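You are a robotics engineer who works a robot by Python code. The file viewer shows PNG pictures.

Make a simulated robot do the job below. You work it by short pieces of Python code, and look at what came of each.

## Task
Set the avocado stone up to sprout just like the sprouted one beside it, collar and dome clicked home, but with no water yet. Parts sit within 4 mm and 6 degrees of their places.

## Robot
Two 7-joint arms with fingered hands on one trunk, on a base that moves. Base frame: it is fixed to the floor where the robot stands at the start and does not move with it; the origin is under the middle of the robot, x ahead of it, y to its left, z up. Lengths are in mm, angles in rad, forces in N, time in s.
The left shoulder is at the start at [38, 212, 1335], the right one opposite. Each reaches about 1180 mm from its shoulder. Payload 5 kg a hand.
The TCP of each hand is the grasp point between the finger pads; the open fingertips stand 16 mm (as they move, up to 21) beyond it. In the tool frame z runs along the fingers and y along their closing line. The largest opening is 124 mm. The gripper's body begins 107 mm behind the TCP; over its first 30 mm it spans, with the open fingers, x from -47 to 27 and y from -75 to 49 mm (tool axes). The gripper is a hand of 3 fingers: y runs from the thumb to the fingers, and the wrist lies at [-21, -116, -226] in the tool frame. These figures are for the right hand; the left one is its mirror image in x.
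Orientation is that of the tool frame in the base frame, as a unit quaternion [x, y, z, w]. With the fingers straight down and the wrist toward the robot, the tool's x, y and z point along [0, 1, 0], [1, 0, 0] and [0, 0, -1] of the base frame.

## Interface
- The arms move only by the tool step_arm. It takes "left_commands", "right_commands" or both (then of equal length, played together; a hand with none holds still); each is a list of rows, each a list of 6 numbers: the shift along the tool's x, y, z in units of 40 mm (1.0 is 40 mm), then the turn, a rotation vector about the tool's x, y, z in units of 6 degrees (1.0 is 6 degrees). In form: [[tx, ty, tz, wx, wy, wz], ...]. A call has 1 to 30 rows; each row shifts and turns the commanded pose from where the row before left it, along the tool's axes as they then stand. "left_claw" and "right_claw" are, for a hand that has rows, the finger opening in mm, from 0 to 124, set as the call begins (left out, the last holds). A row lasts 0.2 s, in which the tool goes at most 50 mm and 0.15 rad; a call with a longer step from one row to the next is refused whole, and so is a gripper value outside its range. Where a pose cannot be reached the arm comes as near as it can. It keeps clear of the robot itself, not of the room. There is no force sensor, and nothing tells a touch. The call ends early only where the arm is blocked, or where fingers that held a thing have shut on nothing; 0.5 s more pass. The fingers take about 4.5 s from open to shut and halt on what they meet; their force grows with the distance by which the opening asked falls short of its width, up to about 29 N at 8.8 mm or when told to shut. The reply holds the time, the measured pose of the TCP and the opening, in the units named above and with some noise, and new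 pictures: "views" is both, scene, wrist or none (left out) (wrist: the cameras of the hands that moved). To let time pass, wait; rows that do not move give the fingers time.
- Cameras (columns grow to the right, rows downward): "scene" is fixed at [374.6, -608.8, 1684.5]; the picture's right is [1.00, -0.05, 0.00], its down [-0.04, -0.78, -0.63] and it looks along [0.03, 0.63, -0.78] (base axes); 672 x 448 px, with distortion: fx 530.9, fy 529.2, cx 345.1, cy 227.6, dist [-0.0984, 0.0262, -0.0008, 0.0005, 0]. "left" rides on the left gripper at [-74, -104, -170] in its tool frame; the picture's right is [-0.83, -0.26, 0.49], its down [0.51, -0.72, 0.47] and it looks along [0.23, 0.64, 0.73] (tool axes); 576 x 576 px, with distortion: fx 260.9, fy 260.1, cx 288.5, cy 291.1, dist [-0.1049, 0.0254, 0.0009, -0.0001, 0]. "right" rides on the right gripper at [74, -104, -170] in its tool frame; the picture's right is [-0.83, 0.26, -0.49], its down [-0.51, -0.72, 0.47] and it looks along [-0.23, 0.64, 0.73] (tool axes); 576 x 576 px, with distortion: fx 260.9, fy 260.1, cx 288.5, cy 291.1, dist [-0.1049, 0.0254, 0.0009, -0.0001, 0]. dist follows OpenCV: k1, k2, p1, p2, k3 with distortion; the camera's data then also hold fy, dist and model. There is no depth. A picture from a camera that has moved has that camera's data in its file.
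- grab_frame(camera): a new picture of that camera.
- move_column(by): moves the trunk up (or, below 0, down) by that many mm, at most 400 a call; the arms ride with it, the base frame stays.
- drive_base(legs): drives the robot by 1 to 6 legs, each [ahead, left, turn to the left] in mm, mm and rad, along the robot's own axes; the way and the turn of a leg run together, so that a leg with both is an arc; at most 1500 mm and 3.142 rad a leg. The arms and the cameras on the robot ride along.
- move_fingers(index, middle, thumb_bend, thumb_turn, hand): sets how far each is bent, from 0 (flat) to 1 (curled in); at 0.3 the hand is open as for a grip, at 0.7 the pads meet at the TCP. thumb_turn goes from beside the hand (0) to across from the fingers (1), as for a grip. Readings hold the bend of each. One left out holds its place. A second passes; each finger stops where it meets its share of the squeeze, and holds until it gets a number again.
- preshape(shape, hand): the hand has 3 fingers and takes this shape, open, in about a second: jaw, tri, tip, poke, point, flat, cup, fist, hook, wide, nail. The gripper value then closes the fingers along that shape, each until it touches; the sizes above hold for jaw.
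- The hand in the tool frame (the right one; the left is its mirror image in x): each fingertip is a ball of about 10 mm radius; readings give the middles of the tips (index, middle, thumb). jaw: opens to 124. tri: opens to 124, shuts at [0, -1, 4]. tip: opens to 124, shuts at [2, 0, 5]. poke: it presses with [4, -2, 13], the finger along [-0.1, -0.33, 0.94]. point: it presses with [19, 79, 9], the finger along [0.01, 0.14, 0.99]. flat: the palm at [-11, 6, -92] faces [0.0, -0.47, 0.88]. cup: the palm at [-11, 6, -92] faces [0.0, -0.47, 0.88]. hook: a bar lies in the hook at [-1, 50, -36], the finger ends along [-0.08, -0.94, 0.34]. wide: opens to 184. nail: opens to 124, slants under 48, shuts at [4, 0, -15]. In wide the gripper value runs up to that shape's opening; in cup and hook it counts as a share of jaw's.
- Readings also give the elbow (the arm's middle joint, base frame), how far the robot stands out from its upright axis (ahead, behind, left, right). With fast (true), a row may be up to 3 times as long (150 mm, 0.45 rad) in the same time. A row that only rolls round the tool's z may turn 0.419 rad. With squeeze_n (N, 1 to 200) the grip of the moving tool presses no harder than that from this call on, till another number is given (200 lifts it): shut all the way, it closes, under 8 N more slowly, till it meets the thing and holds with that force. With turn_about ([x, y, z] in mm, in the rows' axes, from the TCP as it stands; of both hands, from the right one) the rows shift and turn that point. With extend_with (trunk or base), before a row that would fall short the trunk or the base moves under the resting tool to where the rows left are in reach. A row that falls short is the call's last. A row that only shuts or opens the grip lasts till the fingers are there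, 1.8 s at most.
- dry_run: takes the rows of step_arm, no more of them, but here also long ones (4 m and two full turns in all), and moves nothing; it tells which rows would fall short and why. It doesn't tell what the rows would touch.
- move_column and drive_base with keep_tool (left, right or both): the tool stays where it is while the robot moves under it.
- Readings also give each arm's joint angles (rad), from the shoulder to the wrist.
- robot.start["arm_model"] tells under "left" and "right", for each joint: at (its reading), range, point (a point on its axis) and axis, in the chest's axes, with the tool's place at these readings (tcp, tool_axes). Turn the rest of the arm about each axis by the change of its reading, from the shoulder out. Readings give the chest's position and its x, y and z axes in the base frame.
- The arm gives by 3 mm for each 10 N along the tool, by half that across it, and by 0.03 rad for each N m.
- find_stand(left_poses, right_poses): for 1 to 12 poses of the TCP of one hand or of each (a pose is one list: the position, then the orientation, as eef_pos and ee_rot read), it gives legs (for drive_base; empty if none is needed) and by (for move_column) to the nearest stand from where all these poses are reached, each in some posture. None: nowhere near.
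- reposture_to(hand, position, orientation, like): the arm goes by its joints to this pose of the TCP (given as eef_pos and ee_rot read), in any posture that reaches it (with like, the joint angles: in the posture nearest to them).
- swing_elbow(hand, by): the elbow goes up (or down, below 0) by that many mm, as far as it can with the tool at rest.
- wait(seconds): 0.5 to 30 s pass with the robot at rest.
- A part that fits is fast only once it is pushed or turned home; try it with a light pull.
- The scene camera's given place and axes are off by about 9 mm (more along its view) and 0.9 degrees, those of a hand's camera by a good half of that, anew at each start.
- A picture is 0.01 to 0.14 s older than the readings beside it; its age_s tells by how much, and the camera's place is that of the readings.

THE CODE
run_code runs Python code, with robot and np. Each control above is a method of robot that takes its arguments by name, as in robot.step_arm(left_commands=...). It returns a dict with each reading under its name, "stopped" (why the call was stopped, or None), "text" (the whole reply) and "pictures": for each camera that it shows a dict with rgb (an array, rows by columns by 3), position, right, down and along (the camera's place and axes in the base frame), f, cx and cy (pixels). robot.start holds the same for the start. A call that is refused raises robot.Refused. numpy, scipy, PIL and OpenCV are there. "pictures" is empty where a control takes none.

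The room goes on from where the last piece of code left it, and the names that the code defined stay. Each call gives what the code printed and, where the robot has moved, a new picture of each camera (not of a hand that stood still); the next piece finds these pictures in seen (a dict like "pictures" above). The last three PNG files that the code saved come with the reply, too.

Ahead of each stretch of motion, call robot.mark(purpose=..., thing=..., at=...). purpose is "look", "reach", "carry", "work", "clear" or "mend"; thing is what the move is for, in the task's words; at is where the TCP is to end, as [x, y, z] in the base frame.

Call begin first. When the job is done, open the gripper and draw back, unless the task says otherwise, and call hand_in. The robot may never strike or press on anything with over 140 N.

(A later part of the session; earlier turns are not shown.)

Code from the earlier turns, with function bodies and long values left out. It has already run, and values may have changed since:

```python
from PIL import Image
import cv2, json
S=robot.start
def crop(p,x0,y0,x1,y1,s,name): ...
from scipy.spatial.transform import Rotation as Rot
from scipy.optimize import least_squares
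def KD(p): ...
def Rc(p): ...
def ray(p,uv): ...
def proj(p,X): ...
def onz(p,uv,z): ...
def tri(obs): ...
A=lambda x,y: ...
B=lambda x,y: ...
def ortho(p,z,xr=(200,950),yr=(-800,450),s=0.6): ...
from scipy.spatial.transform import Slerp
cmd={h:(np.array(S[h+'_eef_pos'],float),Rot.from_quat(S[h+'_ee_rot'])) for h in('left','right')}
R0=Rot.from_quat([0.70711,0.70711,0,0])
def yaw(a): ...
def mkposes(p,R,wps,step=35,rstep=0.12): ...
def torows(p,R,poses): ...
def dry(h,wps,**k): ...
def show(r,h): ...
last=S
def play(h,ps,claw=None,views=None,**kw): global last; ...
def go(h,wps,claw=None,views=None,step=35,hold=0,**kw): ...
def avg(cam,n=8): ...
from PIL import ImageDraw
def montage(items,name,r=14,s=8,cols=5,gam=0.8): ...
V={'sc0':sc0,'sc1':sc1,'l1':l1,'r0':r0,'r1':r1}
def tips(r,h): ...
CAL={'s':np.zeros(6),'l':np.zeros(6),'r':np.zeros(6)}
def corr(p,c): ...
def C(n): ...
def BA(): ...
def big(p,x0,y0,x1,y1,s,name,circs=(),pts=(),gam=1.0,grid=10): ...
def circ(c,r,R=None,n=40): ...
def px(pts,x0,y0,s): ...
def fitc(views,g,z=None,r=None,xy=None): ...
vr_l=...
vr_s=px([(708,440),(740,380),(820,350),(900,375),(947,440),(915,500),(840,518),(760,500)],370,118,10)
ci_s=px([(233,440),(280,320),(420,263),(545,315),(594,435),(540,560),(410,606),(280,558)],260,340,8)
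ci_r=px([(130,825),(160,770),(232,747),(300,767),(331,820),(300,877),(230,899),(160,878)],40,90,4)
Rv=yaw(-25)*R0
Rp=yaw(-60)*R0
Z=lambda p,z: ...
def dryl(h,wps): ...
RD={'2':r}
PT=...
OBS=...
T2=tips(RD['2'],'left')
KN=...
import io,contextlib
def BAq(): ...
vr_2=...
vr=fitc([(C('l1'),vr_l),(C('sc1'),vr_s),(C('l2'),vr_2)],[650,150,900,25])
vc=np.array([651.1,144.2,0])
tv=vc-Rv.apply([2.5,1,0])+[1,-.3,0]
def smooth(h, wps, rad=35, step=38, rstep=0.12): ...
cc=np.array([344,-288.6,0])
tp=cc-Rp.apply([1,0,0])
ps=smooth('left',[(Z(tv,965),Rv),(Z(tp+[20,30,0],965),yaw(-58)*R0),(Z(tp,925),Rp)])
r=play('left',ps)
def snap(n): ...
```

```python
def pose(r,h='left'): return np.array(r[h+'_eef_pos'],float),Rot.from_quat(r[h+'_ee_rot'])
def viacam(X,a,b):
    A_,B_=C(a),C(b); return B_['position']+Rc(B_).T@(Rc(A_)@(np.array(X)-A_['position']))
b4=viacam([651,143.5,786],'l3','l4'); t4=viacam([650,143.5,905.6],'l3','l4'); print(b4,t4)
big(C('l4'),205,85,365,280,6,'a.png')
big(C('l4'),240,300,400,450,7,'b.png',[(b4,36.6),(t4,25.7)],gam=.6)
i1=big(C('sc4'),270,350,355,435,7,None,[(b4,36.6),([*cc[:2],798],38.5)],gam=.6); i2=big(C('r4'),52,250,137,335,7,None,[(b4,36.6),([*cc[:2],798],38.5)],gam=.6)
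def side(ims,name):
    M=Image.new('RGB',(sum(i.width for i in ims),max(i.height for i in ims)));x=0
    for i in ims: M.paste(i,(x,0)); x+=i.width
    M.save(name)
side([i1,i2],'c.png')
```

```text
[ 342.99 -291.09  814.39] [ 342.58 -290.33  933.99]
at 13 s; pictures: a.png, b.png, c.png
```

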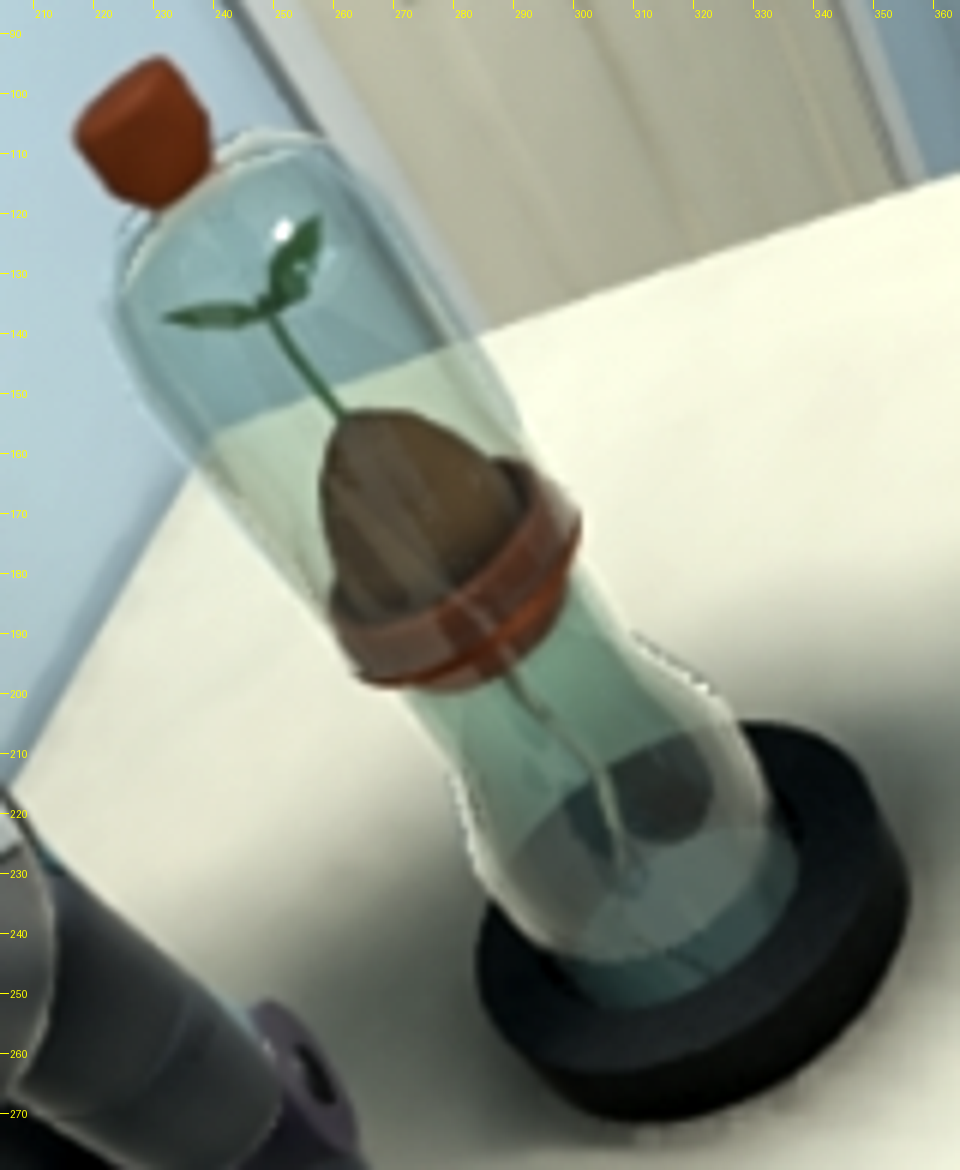

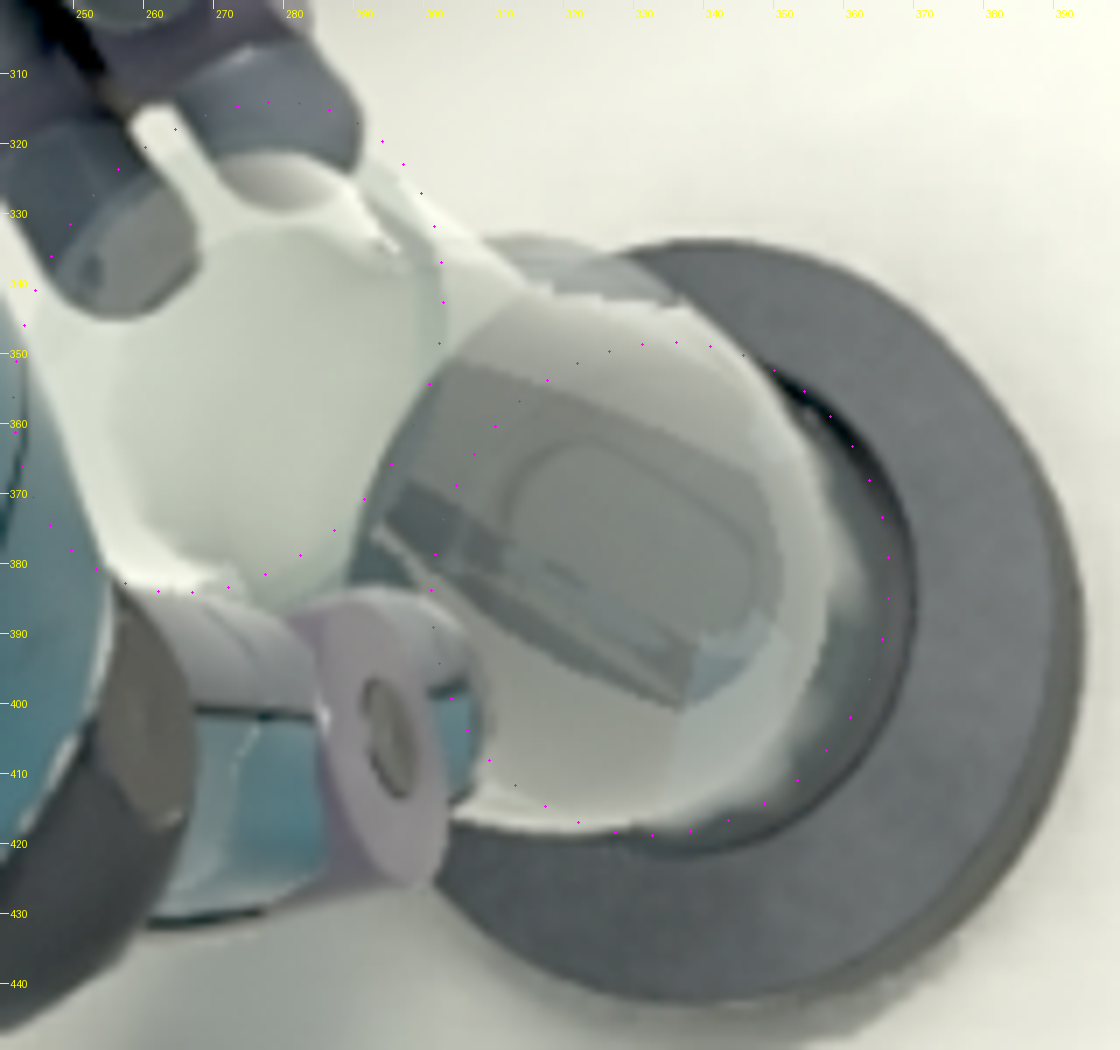

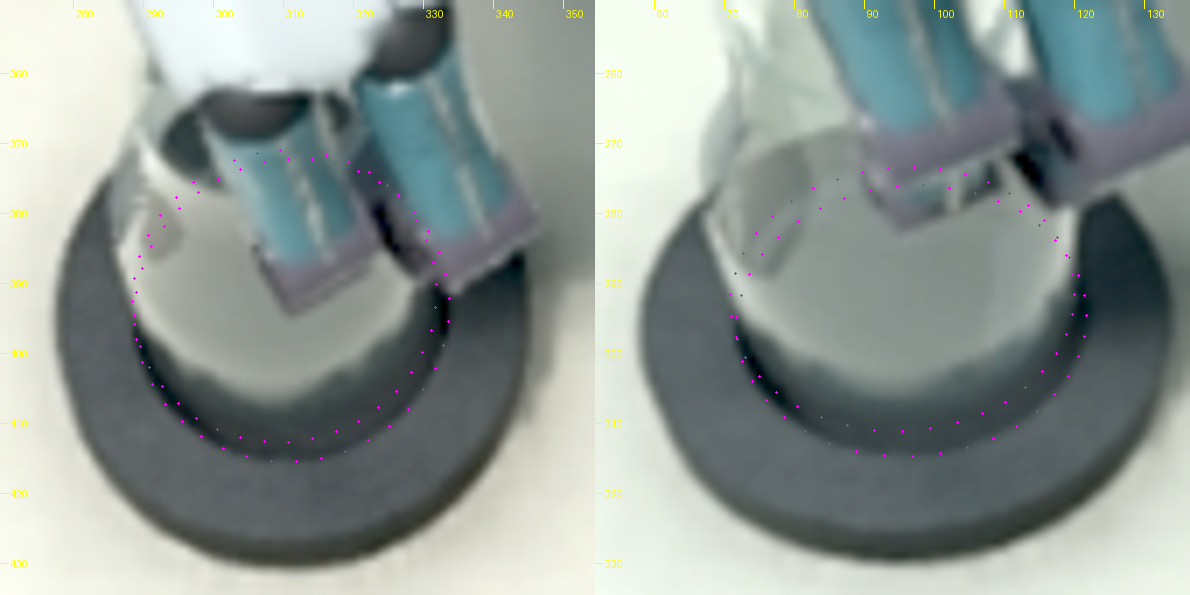

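```python
ci_l=px([(780,371),(850,422),(900,505),(918,600),(902,705),(850,785),(770,840),(680,858),(620,850)],240,300,7)
co_l=px([(640,248),(720,239),(820,265),(920,335),(1000,435),(1045,550),(1052,640),(1025,760),(960,865),(860,955),(720,1002),(600,992),(500,945),(440,885)],240,300,7)
co_s=px([(141,440),(175,300),(280,205),(420,175),(560,215),(660,320),(687,440),(640,585),(540,668),(410,698),(270,660),(175,565)],260,340,8)
print('in',fitc([(C('sc1'),ci_s),(C('r1'),ci_r),(C('l4'),ci_l)],[345,-290,798,40]))
print('out',fitc([(C('sc1'),co_s),(C('l4'),co_l)],[345,-290,798,60]))
for z in(798,801,804): print(z,fitc([(C('l4'),co_l)],[345,-290,798,60],z=z),fitc([(C('l4'),ci_l)],[345,-290,798,40],z=z))
mt_l=px([(740,722),(800,727),(850,765),(870,830),(850,900),(790,975),(700,1045),(600,1072),(520,1050),(478,985),(490,905)],205,85,6)
mb_l=px([(910,890),(890,970),(830,1045),(740,1105),(650,1123),(570,1100)],205,85,6)
mt_r=px([(420,190),(300,255),(200,370),(145,540),(175,690),(280,795),(440,830),(600,785),(730,660),(800,500)],80,365,8)
m=fitc([(C('l4'),mt_l),(C('r1'),mt_r)],[400,-518,798,60]);print('model coaster',m, fitc([(C('l4'),mb_l)],m[0],xy=m[0][:2],r=m[0][3]))
mk_r=px([(483,370),(520,290),(600,252),(670,280),(697,345),(660,425),(575,465),(505,435)],80,365,8)
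print('knob',tri([(C('l4'),px([(117,95)],205,85,6)[0]),(C('r1'),px([(590,358)],80,365,8)[0])]))
def sideview(p,c,zr,w=70,s=4,gam=.8):
    # picture resampled onto the upright plane through c that faces the camera
    d=np.array(c[:2])-p['position'][:2]; d/=np.linalg.norm(d); e=np.array([d[1],-d[0],0])
    zs=np.arange(zr[1],zr[0],-1/s); us=np.arange(-w,w,1/s); Zz,U=np.meshgrid(zs,us,indexing='ij')
    P=np.array([c[0],c[1],0])+U.reshape(-1,1)*e+Zz.reshape(-1,1)*[0,0,1]; uv=proj(p,P).reshape(U.shape+(2,)).astype(np.float32)
    a=cv2.remap(p['rgb'],uv[...,0],uv[...,1],cv2.INTER_CUBIC).astype(float); a=(a/a.max())**gam*255
    im=Image.fromarray(a.astype(np.uint8)); dr=ImageDraw.Draw(im)
    for z in range(int(zr[0]//10+1)*10,int(zr[1]),10): y=(zr[1]-z)*s; dr.line([0,y,10,y],fill='red'); dr.text((12,y-5),str(z),fill='red'); dr.line([w*s-2,y,w*s+2,y],fill='cyan')
    for u in range(-int(w//10)*10,w,10): x=(u+w)*s; dr.line([x,0,x,8],fill='red'); dr.text((x+2,8),str(u),fill='red')
    return im
sideview(C('l4'),m[0],(765,1030),s=4.5).save('a.png')
it=[(f'l4 {j}',V['l4'],uv) for j,uv in enumerate(proj(C('l4'),tips(last,'right')))]+[(n,V['l4'],proj(C('l4'),X)[0]) for n,X in [('sFL',[649.77,-53.15,880.43]),('tfi',[652.13,-71.37,782.78]),('tfo',[653.97,-59.45,782.73])]]
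montage(it,'b.png',cols=3)
```

```text
in (array([ 343.82, -290.58,  802.29,   38.55]), 0.37)
out (array([ 344.05, -290.4 ,  804.52,   57.79]), 0.55)
798 (array([ 346.38, -291.47,  798.  ,   58.87]), 0.51) (array([ 345.25, -291.48,  798.  ,   39.19]), 0.24)
801 (array([ 345.17, -290.99,  801.  ,   58.25]), 0.51) (array([ 344.06, -291.  ,  801.  ,   38.78]), 0.24)
804 (array([ 343.96, -290.51,  804.  ,   57.62]), 0.51) (array([ 342.86, -290.52,  804.  ,   38.36]), 0.24)
model coaster (array([ 403.21, -516.63,  806.78,   57.09]), 0.55) (array([ 403.21, -516.63,  779.65,   57.09]), 0.4)
knob (array([ 403.2 , -516.98, 1023.12]), [0.8, 0.8])
at 13 s; pictures: a.png, b.png
```

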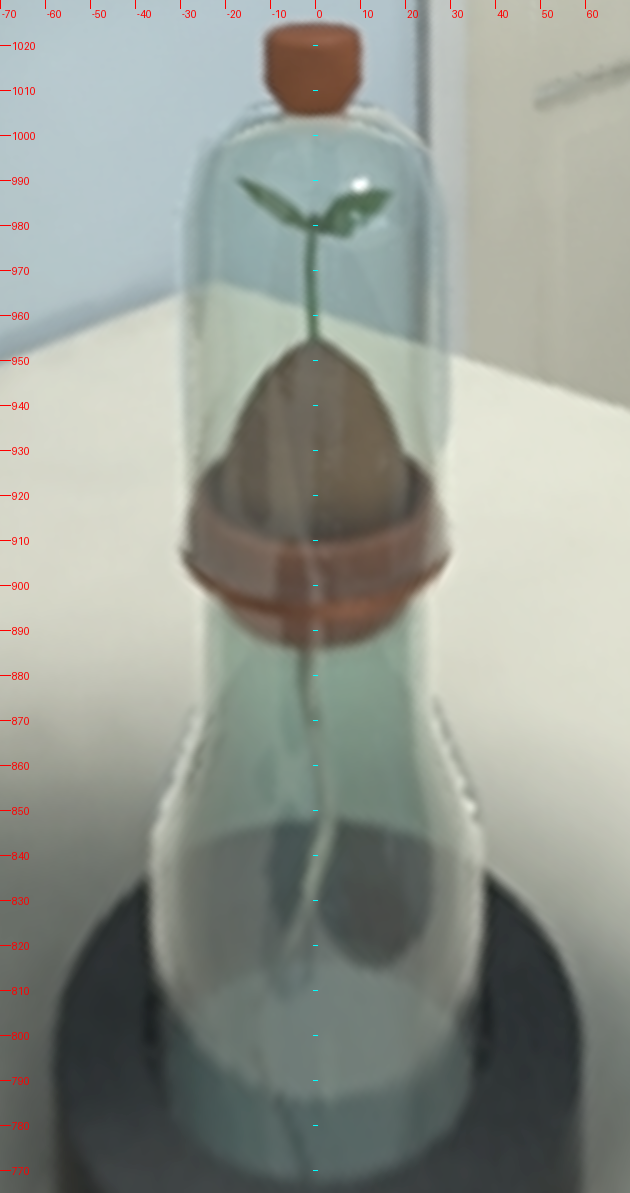

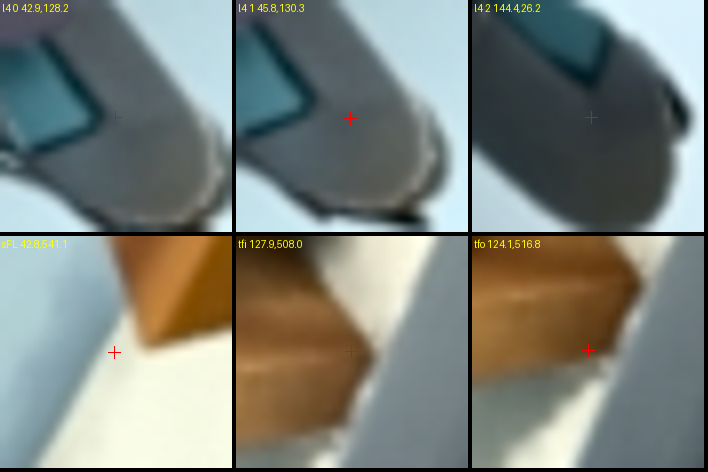

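```python
OBS=[o for o in OBS if o[0]!='coast']
OBS+=[('sFL','l4',(46.3,541.0),.7),('tfi','l4',(131.0,508.6),.7),('mk','l4',(224,100.3)),('mk','r1',(153.25,409.25))]
KN+=[(tips(last,'right')[2],'l4',(143.7,30.3),3)]
CIR=[('ci',[('sc1',ci_s),('r1',ci_r),('l4',ci_l)],[344,-290,804,38.5]),('co',[('sc1',co_s),('l4',co_l)],[344,-290,804,58]),('mc',[('l4',mt_l),('r1',mt_r)],[403,-517,805,58]),('vr',[('l1',vr_l),('sc1',vr_s),('l2',vr_2)],[651,144,906,25.7])]
def corr(p,c):
    q=dict(p); M=Rc(p); q['position']=np.array(p['position'])+M.T@c[:3]; M2=Rot.from_rotvec(np.radians(c[3:6])).as_matrix()@M
    q['right'],q['down'],q['along']=M2
    if len(c)>6: q['f']=p['f']*(1+c[6]/100); q['fy']=p['fy']*(1+c[6]/100)
    return q
def BA2(sf=0.01,upd=True):
    names=sorted({o[0] for o in OBS}); N=len(names)
    P0=[tri([(C(o[1]),o[2]) for o in OBS if o[0]==n])[0] for n in names]
    used={o[1] for o in OBS}|{k[1] for k in KN}|{v for c in CIR for v,_ in c[1]}
    def f(x,pr=False):
        cal={'s':x[:7],'l':x[7:14],'r':x[14:21]}; P=dict(zip(names,x[23:23+3*N].reshape(-1,3))); cv={n:corr(V[n],cal[n[0]]) for n in used}
        res=[x[:7]/[7,7,14,.9,.9,.9,sf],x[7:14]/[4,4,10,.5,.5,.5,sf],x[14:21]/[4,4,10,.5,.5,.5,sf]]
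        for o in OBS:
            e=proj(cv[o[1]],P[o[0]])[0]-o[2]; res.append(e/(o[3] if len(o)>3 else .5))
            if pr and abs(e).max()>.7: print(o[:2],e)
        for X,v,uv,s in KN:
            e=proj(cv[v],X)[0]-uv; res.append(e/s)
            if pr and abs(e).max()>1: print('tip',v,e)
        for n in names:
            if n[0]=='t': res.append([(P[n][2]-x[21])/.3])
            if n[0]=='s': res.append([(P[n][2]-x[22])/.3])
        for c,y in zip(CIR,x[23+3*N:].reshape(-1,4)):
            for v,uvs in c[1]:
                q=proj(cv[v],circ(y[:3],y[3],n=360)); U=np.array(uvs); j=np.argmin(((U[:,None]-q[None])**2).sum(2),1)
                t=q[(j+1)%360]-q[j-1]; t/=np.linalg.norm(t,axis=1)[:,None]; dd=U-q[j]; res.append((t[:,0]*dd[:,1]-t[:,1]*dd[:,0])/.8)
            if pr: print(c[0],y)
        return np.concatenate(res)
    g=lambda c:np.r_[c,0][:7]
    s=least_squares(f,np.r_[g(CAL['s']),g(CAL['l']),g(CAL['r']),783,880,np.ravel(P0),np.ravel([c[2] for c in CIR])],loss='soft_l1',max_nfev=40); x=s.x; f(x,True)
    print('cost',s.cost,x[:21].reshape(3,7),x[21:23],sep='\n')
    if upd: CAL.update(s=x[:7],l=x[7:14],r=x[14:21]); PT.update(zip(names,x[23:23+3*N].reshape(-1,3)))
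BA2(1.0,False); BA2()
vb3=fitc([(C('l3'),px([(920,570),(975,640),(1000,730),(995,820),(950,910),(880,962),(810,974),(730,965)],200,260,6))],[650,144,786,36],z=786); print(vb3, viacam(vb3[0][:3],'l3','l4'))
```

```text
('tfo', 'sc1') [-0.09 -0.83]
('sBL', 'l2') [0.11 0.8 ]
('knob', 'l2') [ 0.14 -1.37]
('tfi', 'l4') [-0.86 -0.4 ]
tip l1 [-0.46 -1.45]
tip l2 [0.41 1.23]
tip l2 [1.58 0.5 ]
tip sc2 [-1.13 -1.42]
tip l4 [ 0.49 -1.74]
ci [ 344.06 -290.63  801.37   38.49]
co [ 344.44 -290.54  803.63   57.96]
mc [ 403.24 -517.24  806.87   57.31]
vr [650.99 144.16 905.44  25.81]
cost
32.352285730386285
[[ 8.06  8.24 -6.66  1.16 -0.46 -0.63  0.19]
 [ 6.02 -1.38 17.95 -0.3   0.37 -0.06  0.04]
 [ 2.81 -4.49 -3.09  0.25 -0.05  0.11 -0.42]]
[781.71 879.96]
('sFR', 'r1') [ 0.87 -0.39]
('tfo', 'sc1') [-0.1  -0.86]
('sBL', 'l2') [0.1  0.82]
('knob', 'l2') [ 0.12 -1.34]
('tfi', 'l4') [-0.76 -0.4 ]
tip l1 [-0.48 -1.48]
tip l2 [0.37 1.19]
tip l2 [1.56 0.47]
tip sc2 [-1.12 -1.4 ]
tip l4 [ 0.5 -1.6]
ci [ 344.04 -290.55  801.56   38.5 ]
co [ 344.39 -290.46  803.76   57.94]
mc [ 403.25 -517.05  807.01   57.27]
vr [650.93 144.17 905.46  25.81]
cost
32.782510709233605
[[ 8.44  7.96 -4.76  1.17 -0.44 -0.65  0.  ]
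 [ 6.13 -1.34 17.99 -0.3   0.39 -0.07  0.  ]
 [ 3.08 -4.12 -4.56  0.17 -0.    0.11 -0.  ]]
[781.75 880.04]
(array([650.29, 145.93, 786.  ,  37.95]), 0.46) [ 343.81 -288.7   814.38]
at 13 s; pictures: none, as the robot has not moved
```

```python
tp2=tp+[1.3,-.6,0]
r=go('left',[(Z(tp2,918),Rp,7),(Z(tp2,899),Rp,5)])
snap('5')
b5=viacam([650,144.5,786],'l3','l5');print(b5)
big(C('l5'),240,300,410,460,6,'a.png',[(b5,36.6),([344.1,-290.5,803],38.5),([344.1,-290.5,803],58)],gam=.6)
side([big(C('sc5'),270,350,355,435,7,None,[(b5,36.6),([344.1,-290.5,803],58)],gam=.6),big(C('r5'),52,250,137,335,7,None,[(b5,36.6),([344.1,-290.5,803],58)],gam=.6)],'b.png')
```

```text
t 14.1 stopped None
  eef_pos [342.0, -290.7, 901.0]
  ee_rot [0.966, 0.257, -0.001, 0.002]
  width 41.9
  bend [0.56, 0.58, 0.57, 1.0]
  fingertips [[-9.7, 31.3, 5.0], [15.2, 28.7, 5.1], [-0.3, -34.5, 3.4]]
  joint angles [0.845, 0.091, -1.306, 2.112, 0.328, -1.517, 0.49]
  elbow [299.5, 222.5, 934.7]
  err [-2.43 -1.    2.  ] [-0.25  0.05 -0.2 ] chest [18.3, -0.7, 1341.1]
[ 343.63 -288.61  790.65]
at 14 s; pictures: scene, left, a.png, b.png
```

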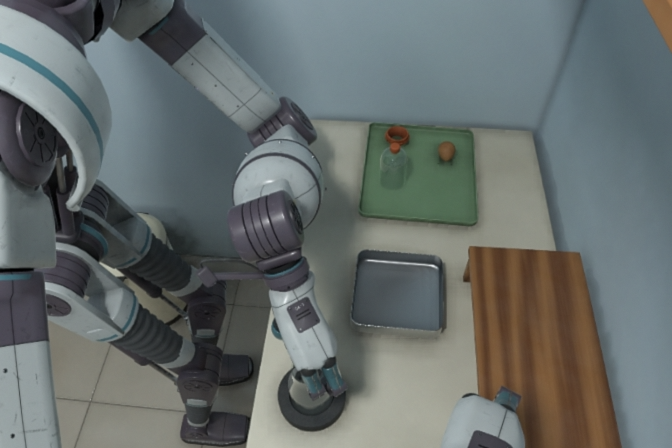

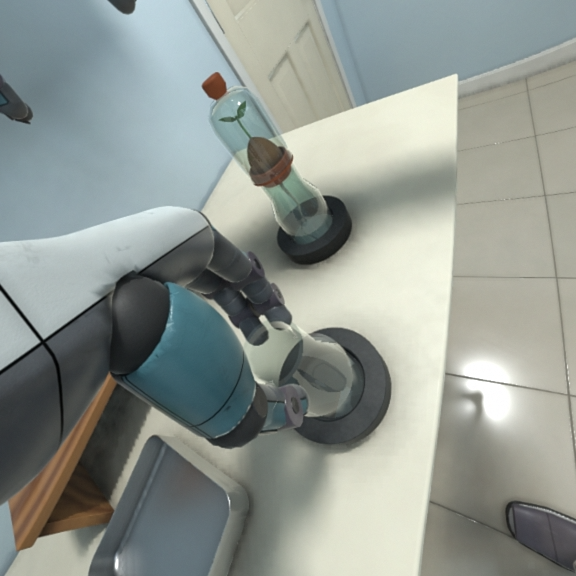

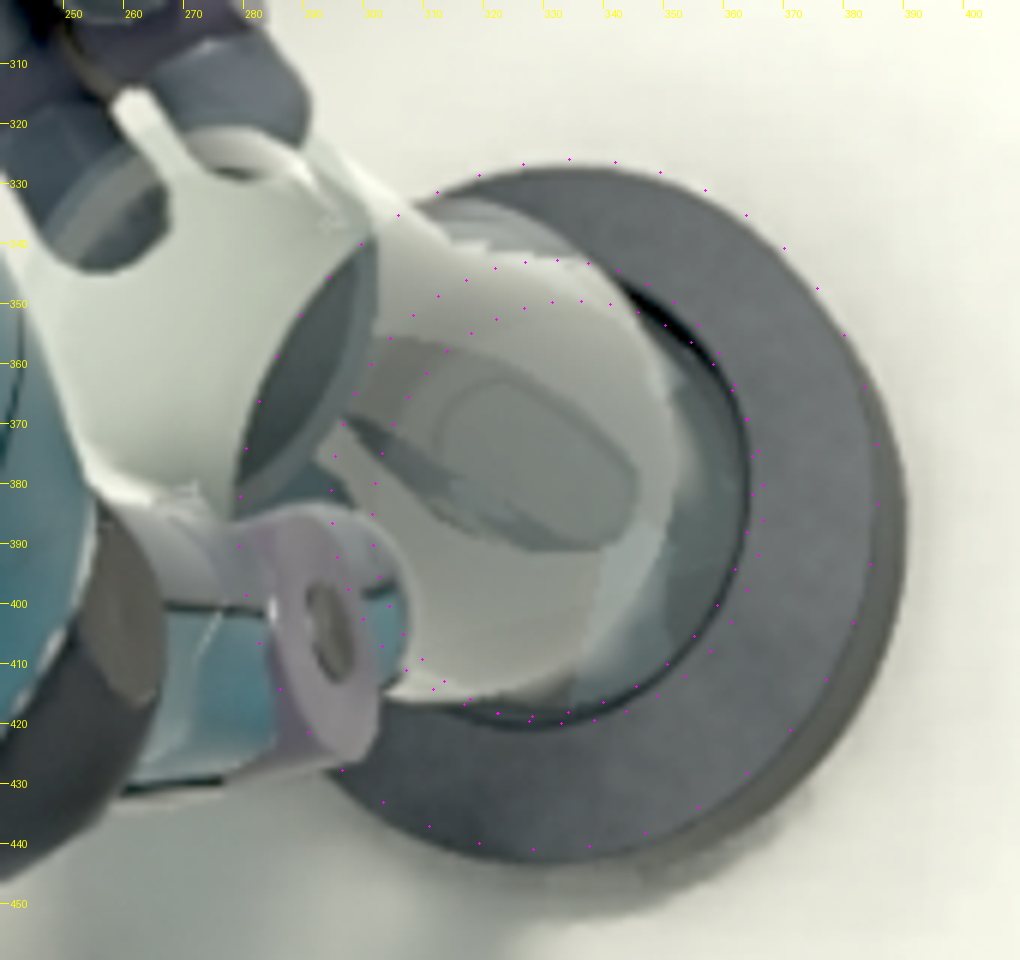

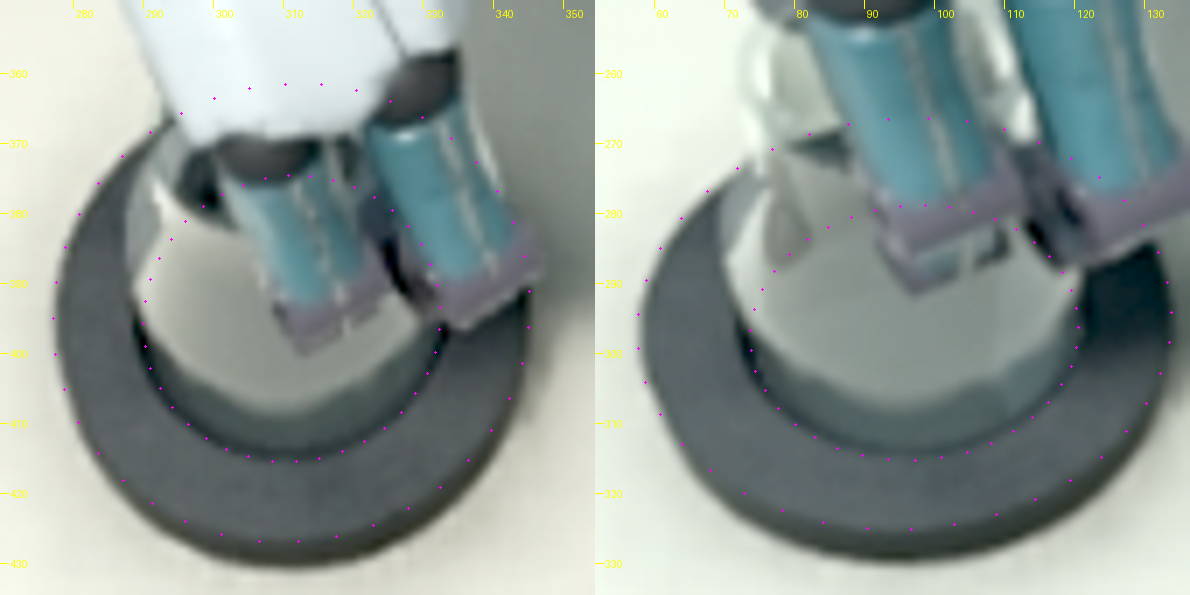

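```python
r=go('left',[(Z(tp2,895),Rp,2)])
snap('6')
side([big(C('l5'),240,300,400,460,4,None,gam=.6),big(C('l6'),240,300,400,460,4,None,gam=.6)],'a.png')
def flow(a,b,box):
    x0,y0,x1,y1=box; g=lambda p:cv2.cvtColor(V[p]['rgb'],cv2.COLOR_RGB2GRAY).astype(np.float32)
    T=g(a)[y0:y1,x0:x1]; m=12; X0,Y0=max(x0-m,0),max(y0-m,0); I=g(b)[Y0:y1+m,X0:x1+m]
    s=cv2.matchTemplate(I,T,cv2.TM_CCOEFF_NORMED); j,i=np.unravel_index(s.argmax(),s.shape)
    q=lambda a,b,c:(a-c)/(2*(a-2*b+c))
    try: return np.array([i+q(*s[j,i-1:i+2])+X0-x0,j+q(*s[j-1:j+2,i])+Y0-y0,s.max()])
    except Exception: return np.array([i+X0-x0,j+Y0-y0,-s.max()])
print('model knob shift px',flow('l5','l6',(198,68,232,102)),'vase',flow('l5','l6',(305,330,340,350)))
```

```text
t 14.7 stopped None
  eef_pos [342.7, -291.4, 899.5]
  ee_rot [0.966, 0.257, -0.001, 0.002]
  width 43.0
  bend [0.56, 0.58, 0.56, 1.0]
  fingertips [[-9.7, 31.3, 5.0], [15.7, 29.2, 3.9], [0.3, -33.7, 3.4]]
  joint angles [0.843, 0.091, -1.306, 2.11, 0.326, -1.513, 0.49]
  elbow [299.5, 222.5, 934.7]
  err [-1.73 -1.7   4.5 ] [-0.25  0.05 -0.2 ] chest [18.2, -0.6, 1341.1]
model knob shift px [-0.79 -0.52  0.99] vase [-0.17  0.09  1.  ]
at 15 s; pictures: scene, a.png
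```

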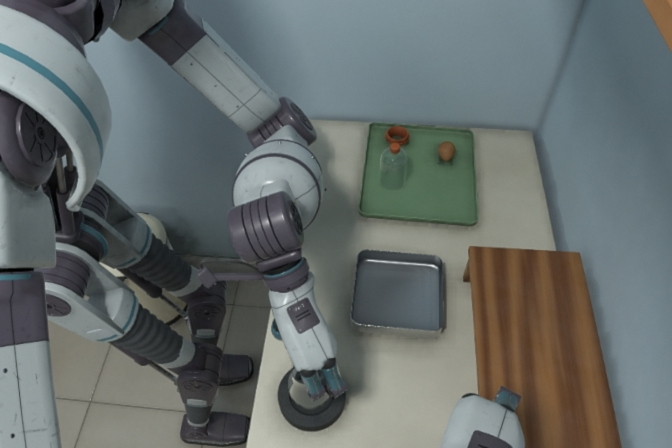

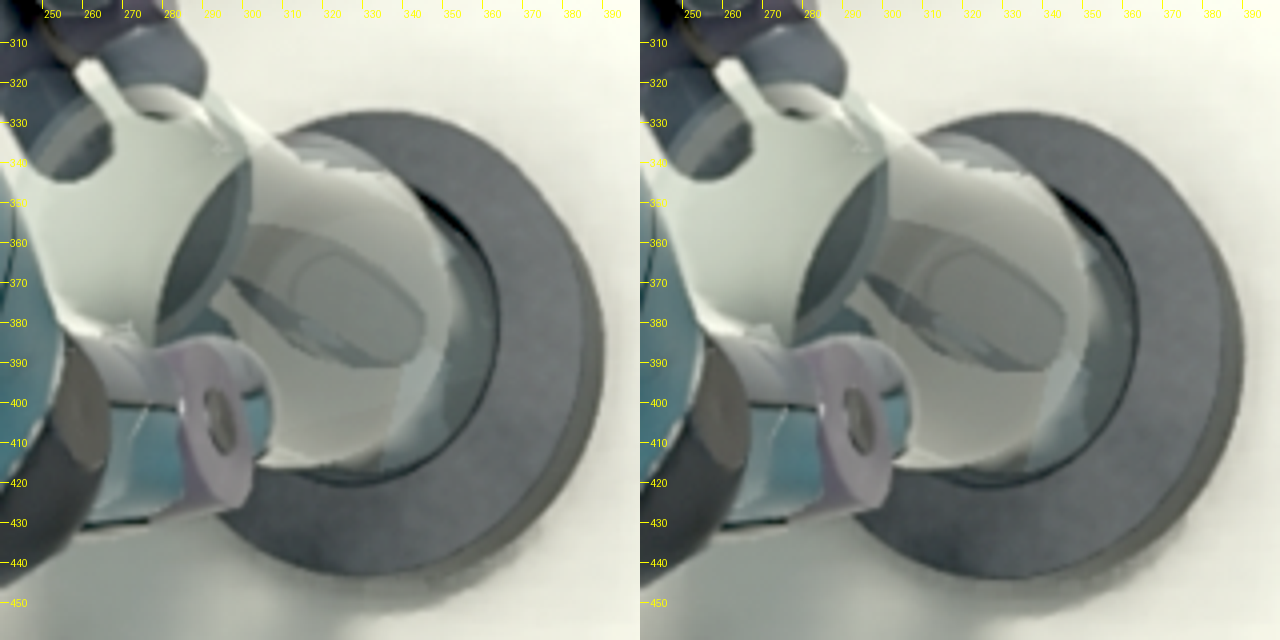

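```python
AM=S['arm_model']
def fk(h,q,r=None):
    r=r or last; m=AM[h]; cp=np.array(r['chest position']); CA=np.array(r['chest axes']).T
    R=np.eye(3); t=np.zeros(3); pts=[];axs=[]
    for i in range(7):
        p=np.array(m['point'][i]); a=np.array(m['axis'][i]); a=a/np.linalg.norm(a)
        pts.append(R@p+t); axs.append(R@a)
        Ri=Rot.from_rotvec(a*(q[i]-m['at'][i])).as_matrix(); t=t+R@(p-Ri@p); R=R@Ri
    return cp+np.array(pts)@CA.T,np.array(axs)@CA.T,cp+CA@(R@np.array(m['tcp'])+t),Rot.from_matrix(CA@R@np.array(m['tool_axes']).T)
P,Ax,T,Rt=fk('right',S['right_joint angles'],S); print(P,T)
def cyl(c,a,r): 
    a=np.array(a)/np.linalg.norm(a); return (c,r,Rot.align_vectors([a],[[0,0,1]])[0])
fa=(P[5]-P[4])/np.linalg.norm(P[5]-P[4])
big(C('sc0'),240,100,672,448,2.6,'a.png',[cyl(P[5]+Ax[5]*s,Ax[5],42) for s in(-45,45)]+[cyl(P[5]-fa*s,fa,78) for s in(150,220)],[P[3],P[5]],grid=50)
P,Ax,T,Rt=fk('left',last['left_joint angles']); print(P,T);fa=(P[5]-P[4])/np.linalg.norm(P[5]-P[4])
big(C('sc6'),200,80,380,420,3.4,'b.png',[cyl(P[5]+Ax[5]*s,Ax[5],42) for s in(-45,45)]+[cyl(P[5]-fa*s,fa,78) for s in(150,220)],[P[3],P[5]],grid=50)
for k in('2','3','4'): print(RD[k]['left_joint angles'],RD[k]['stands out'],RD[k]['left_elbow'])
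```

```text
[[  39.1  -127.2  1335.99]
 [  39.1  -210.9  1335.99]
 [ 112.43 -277.5  1232.16]
 [ 314.44 -423.03 1005.34]
 [ 429.54 -375.69 1081.3 ]
 [ 613.9  -249.56 1281.99]
 [ 647.   -249.65 1238.05]] [ 729.63 -228.68 1056.39]
[[  37.4   127.3  1335.5 ]
 [  37.4   211.1  1335.49]
 [ 113.33  224.16 1214.35]
 [ 300.02  220.09  934.1 ]
 [ 315.43   82.1   978.35]
 [ 303.11 -179.64 1125.17]
 [ 319.6  -208.61 1081.39]] [ 342.36 -291.95  900.2 ]
[0.606, 0.216, -0.162, 2.054, 0.408, -1.676, -0.08] [741.0, 260.0, 381.0, 733.0] [220.4, 309.8, 903.4]
[0.534, 0.223, -0.168, 2.004, 0.394, -1.555, -0.108] [730.0, 260.0, 385.0, 733.0] [188.2, 313.9, 891.3]
[0.867, 0.07, -1.288, 2.136, 0.353, -1.574, 0.501] [576.0, 260.0, 300.0, 733.0] [309.9, 211.2, 939.3]
at 15 s; pictures: a.png, b.png
```

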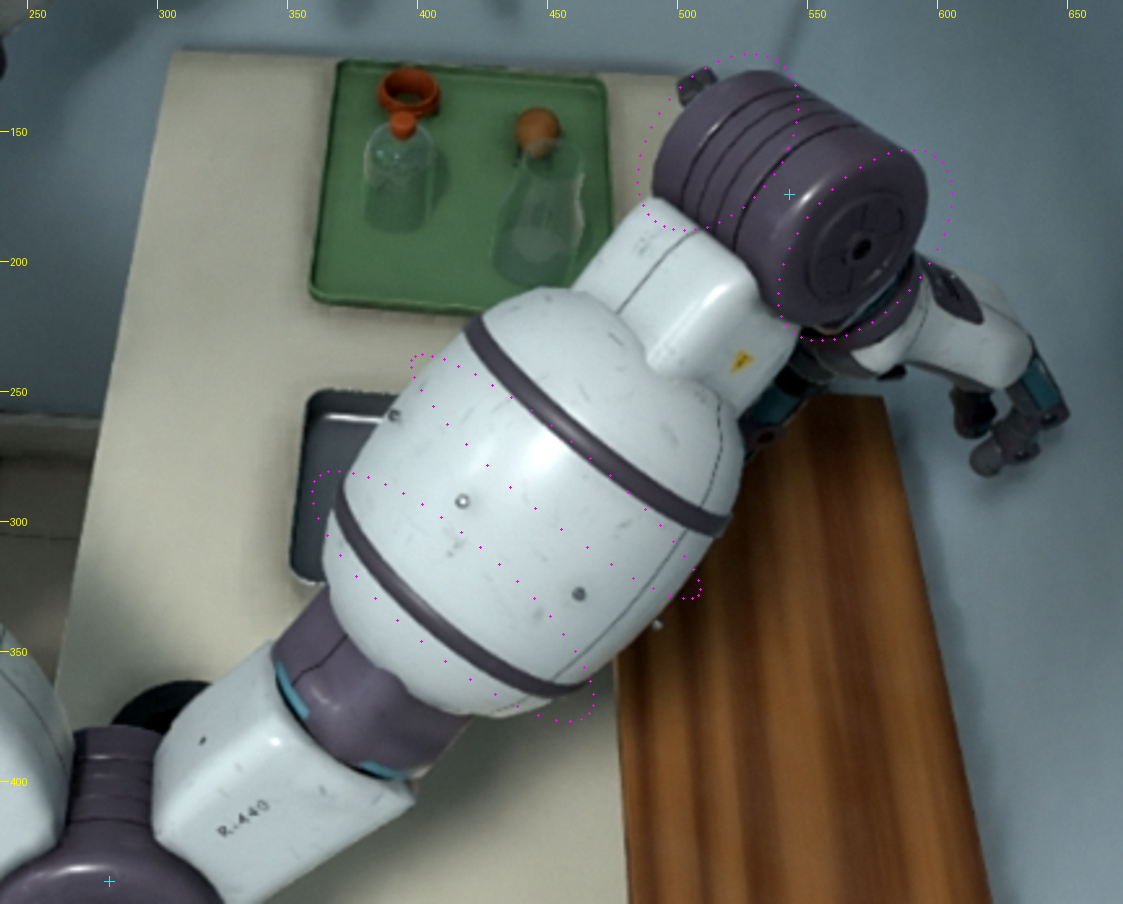

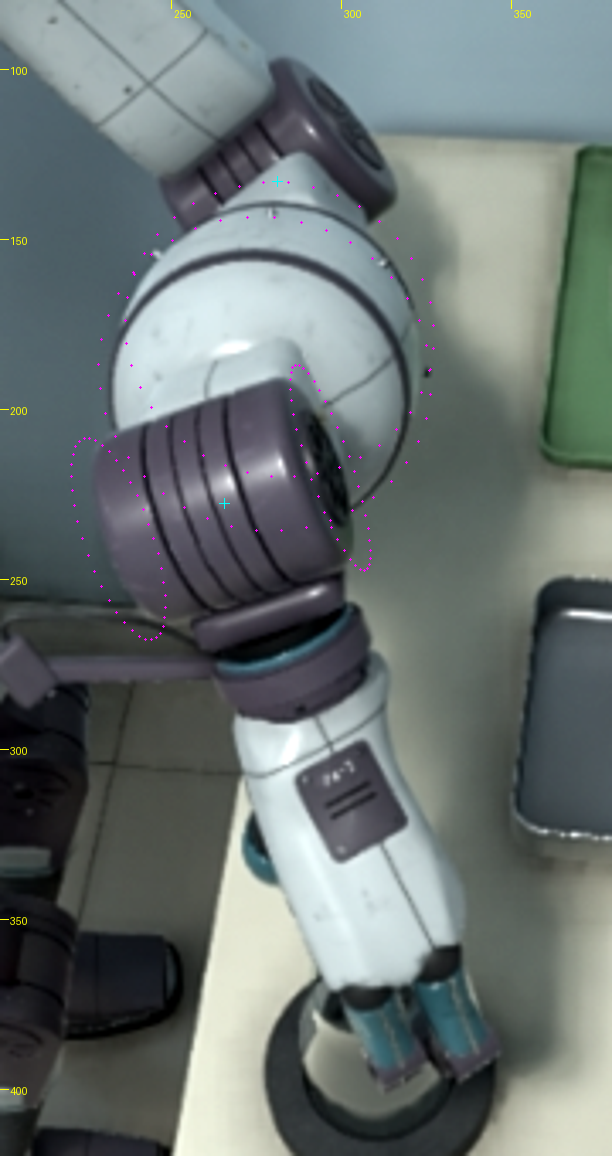

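```python
robot.mark(purpose='clear',thing='glass vase',at=list(Z(tp2,955)))
r=play('left',[cmd['left']],claw=74)
snap('7')
r=go('left',[(Z(tp2,955),Rp)],step=30)
snap('8')
big(C('l7'),230,295,330,400,10,'a.png',gam=1.3)
big(C('l8'),260,325,360,430,10,'b.png',gam=1)
side([big(C('sc8'),270,340,355,435,7,None,gam=.8),big(C('r8'),52,225,137,335,7,None,gam=.8)],'c.png')
```

```text
t 16.3 stopped None
  eef_pos [342.8, -288.5, 894.3]
  ee_rot [0.966, 0.258, 0.0, 0.0]
  width 74.4
  bend [0.46, 0.46, 0.46, 1.0]
  fingertips [[-8.1, 47.4, 5.8], [16.1, 46.9, 5.3], [0.4, -48.5, 3.8]]
  joint angles [0.84, 0.098, -1.309, 2.107, 0.323, -1.508, 0.489]
  elbow [299.3, 225.6, 932.8]
  err [-1.63  1.2  -0.7 ] [ 0.    0.   -0.09] chest [18.7, -0.7, 1341.0]
t 17.2 stopped None
  eef_pos [344.2, -289.4, 956.4]
  ee_rot [0.966, 0.258, 0.0, 0.0]
  width 74.2
  bend [0.46, 0.46, 0.46, 1.0]
  fingertips [[-8.1, 47.4, 5.8], [16.1, 46.9, 5.3], [0.4, -48.5, 3.8]]
  joint angles [0.897, 0.045, -1.258, 2.164, 0.387, -1.63, 0.51]
  elbow [321.9, 199.4, 949.8]
  err [-0.23  0.3   1.4 ] [ 0.    0.   -0.09] chest [18.7, -0.7, 1340.9]
at 17 s; pictures: scene, left, a.png, b.png, c.png
```

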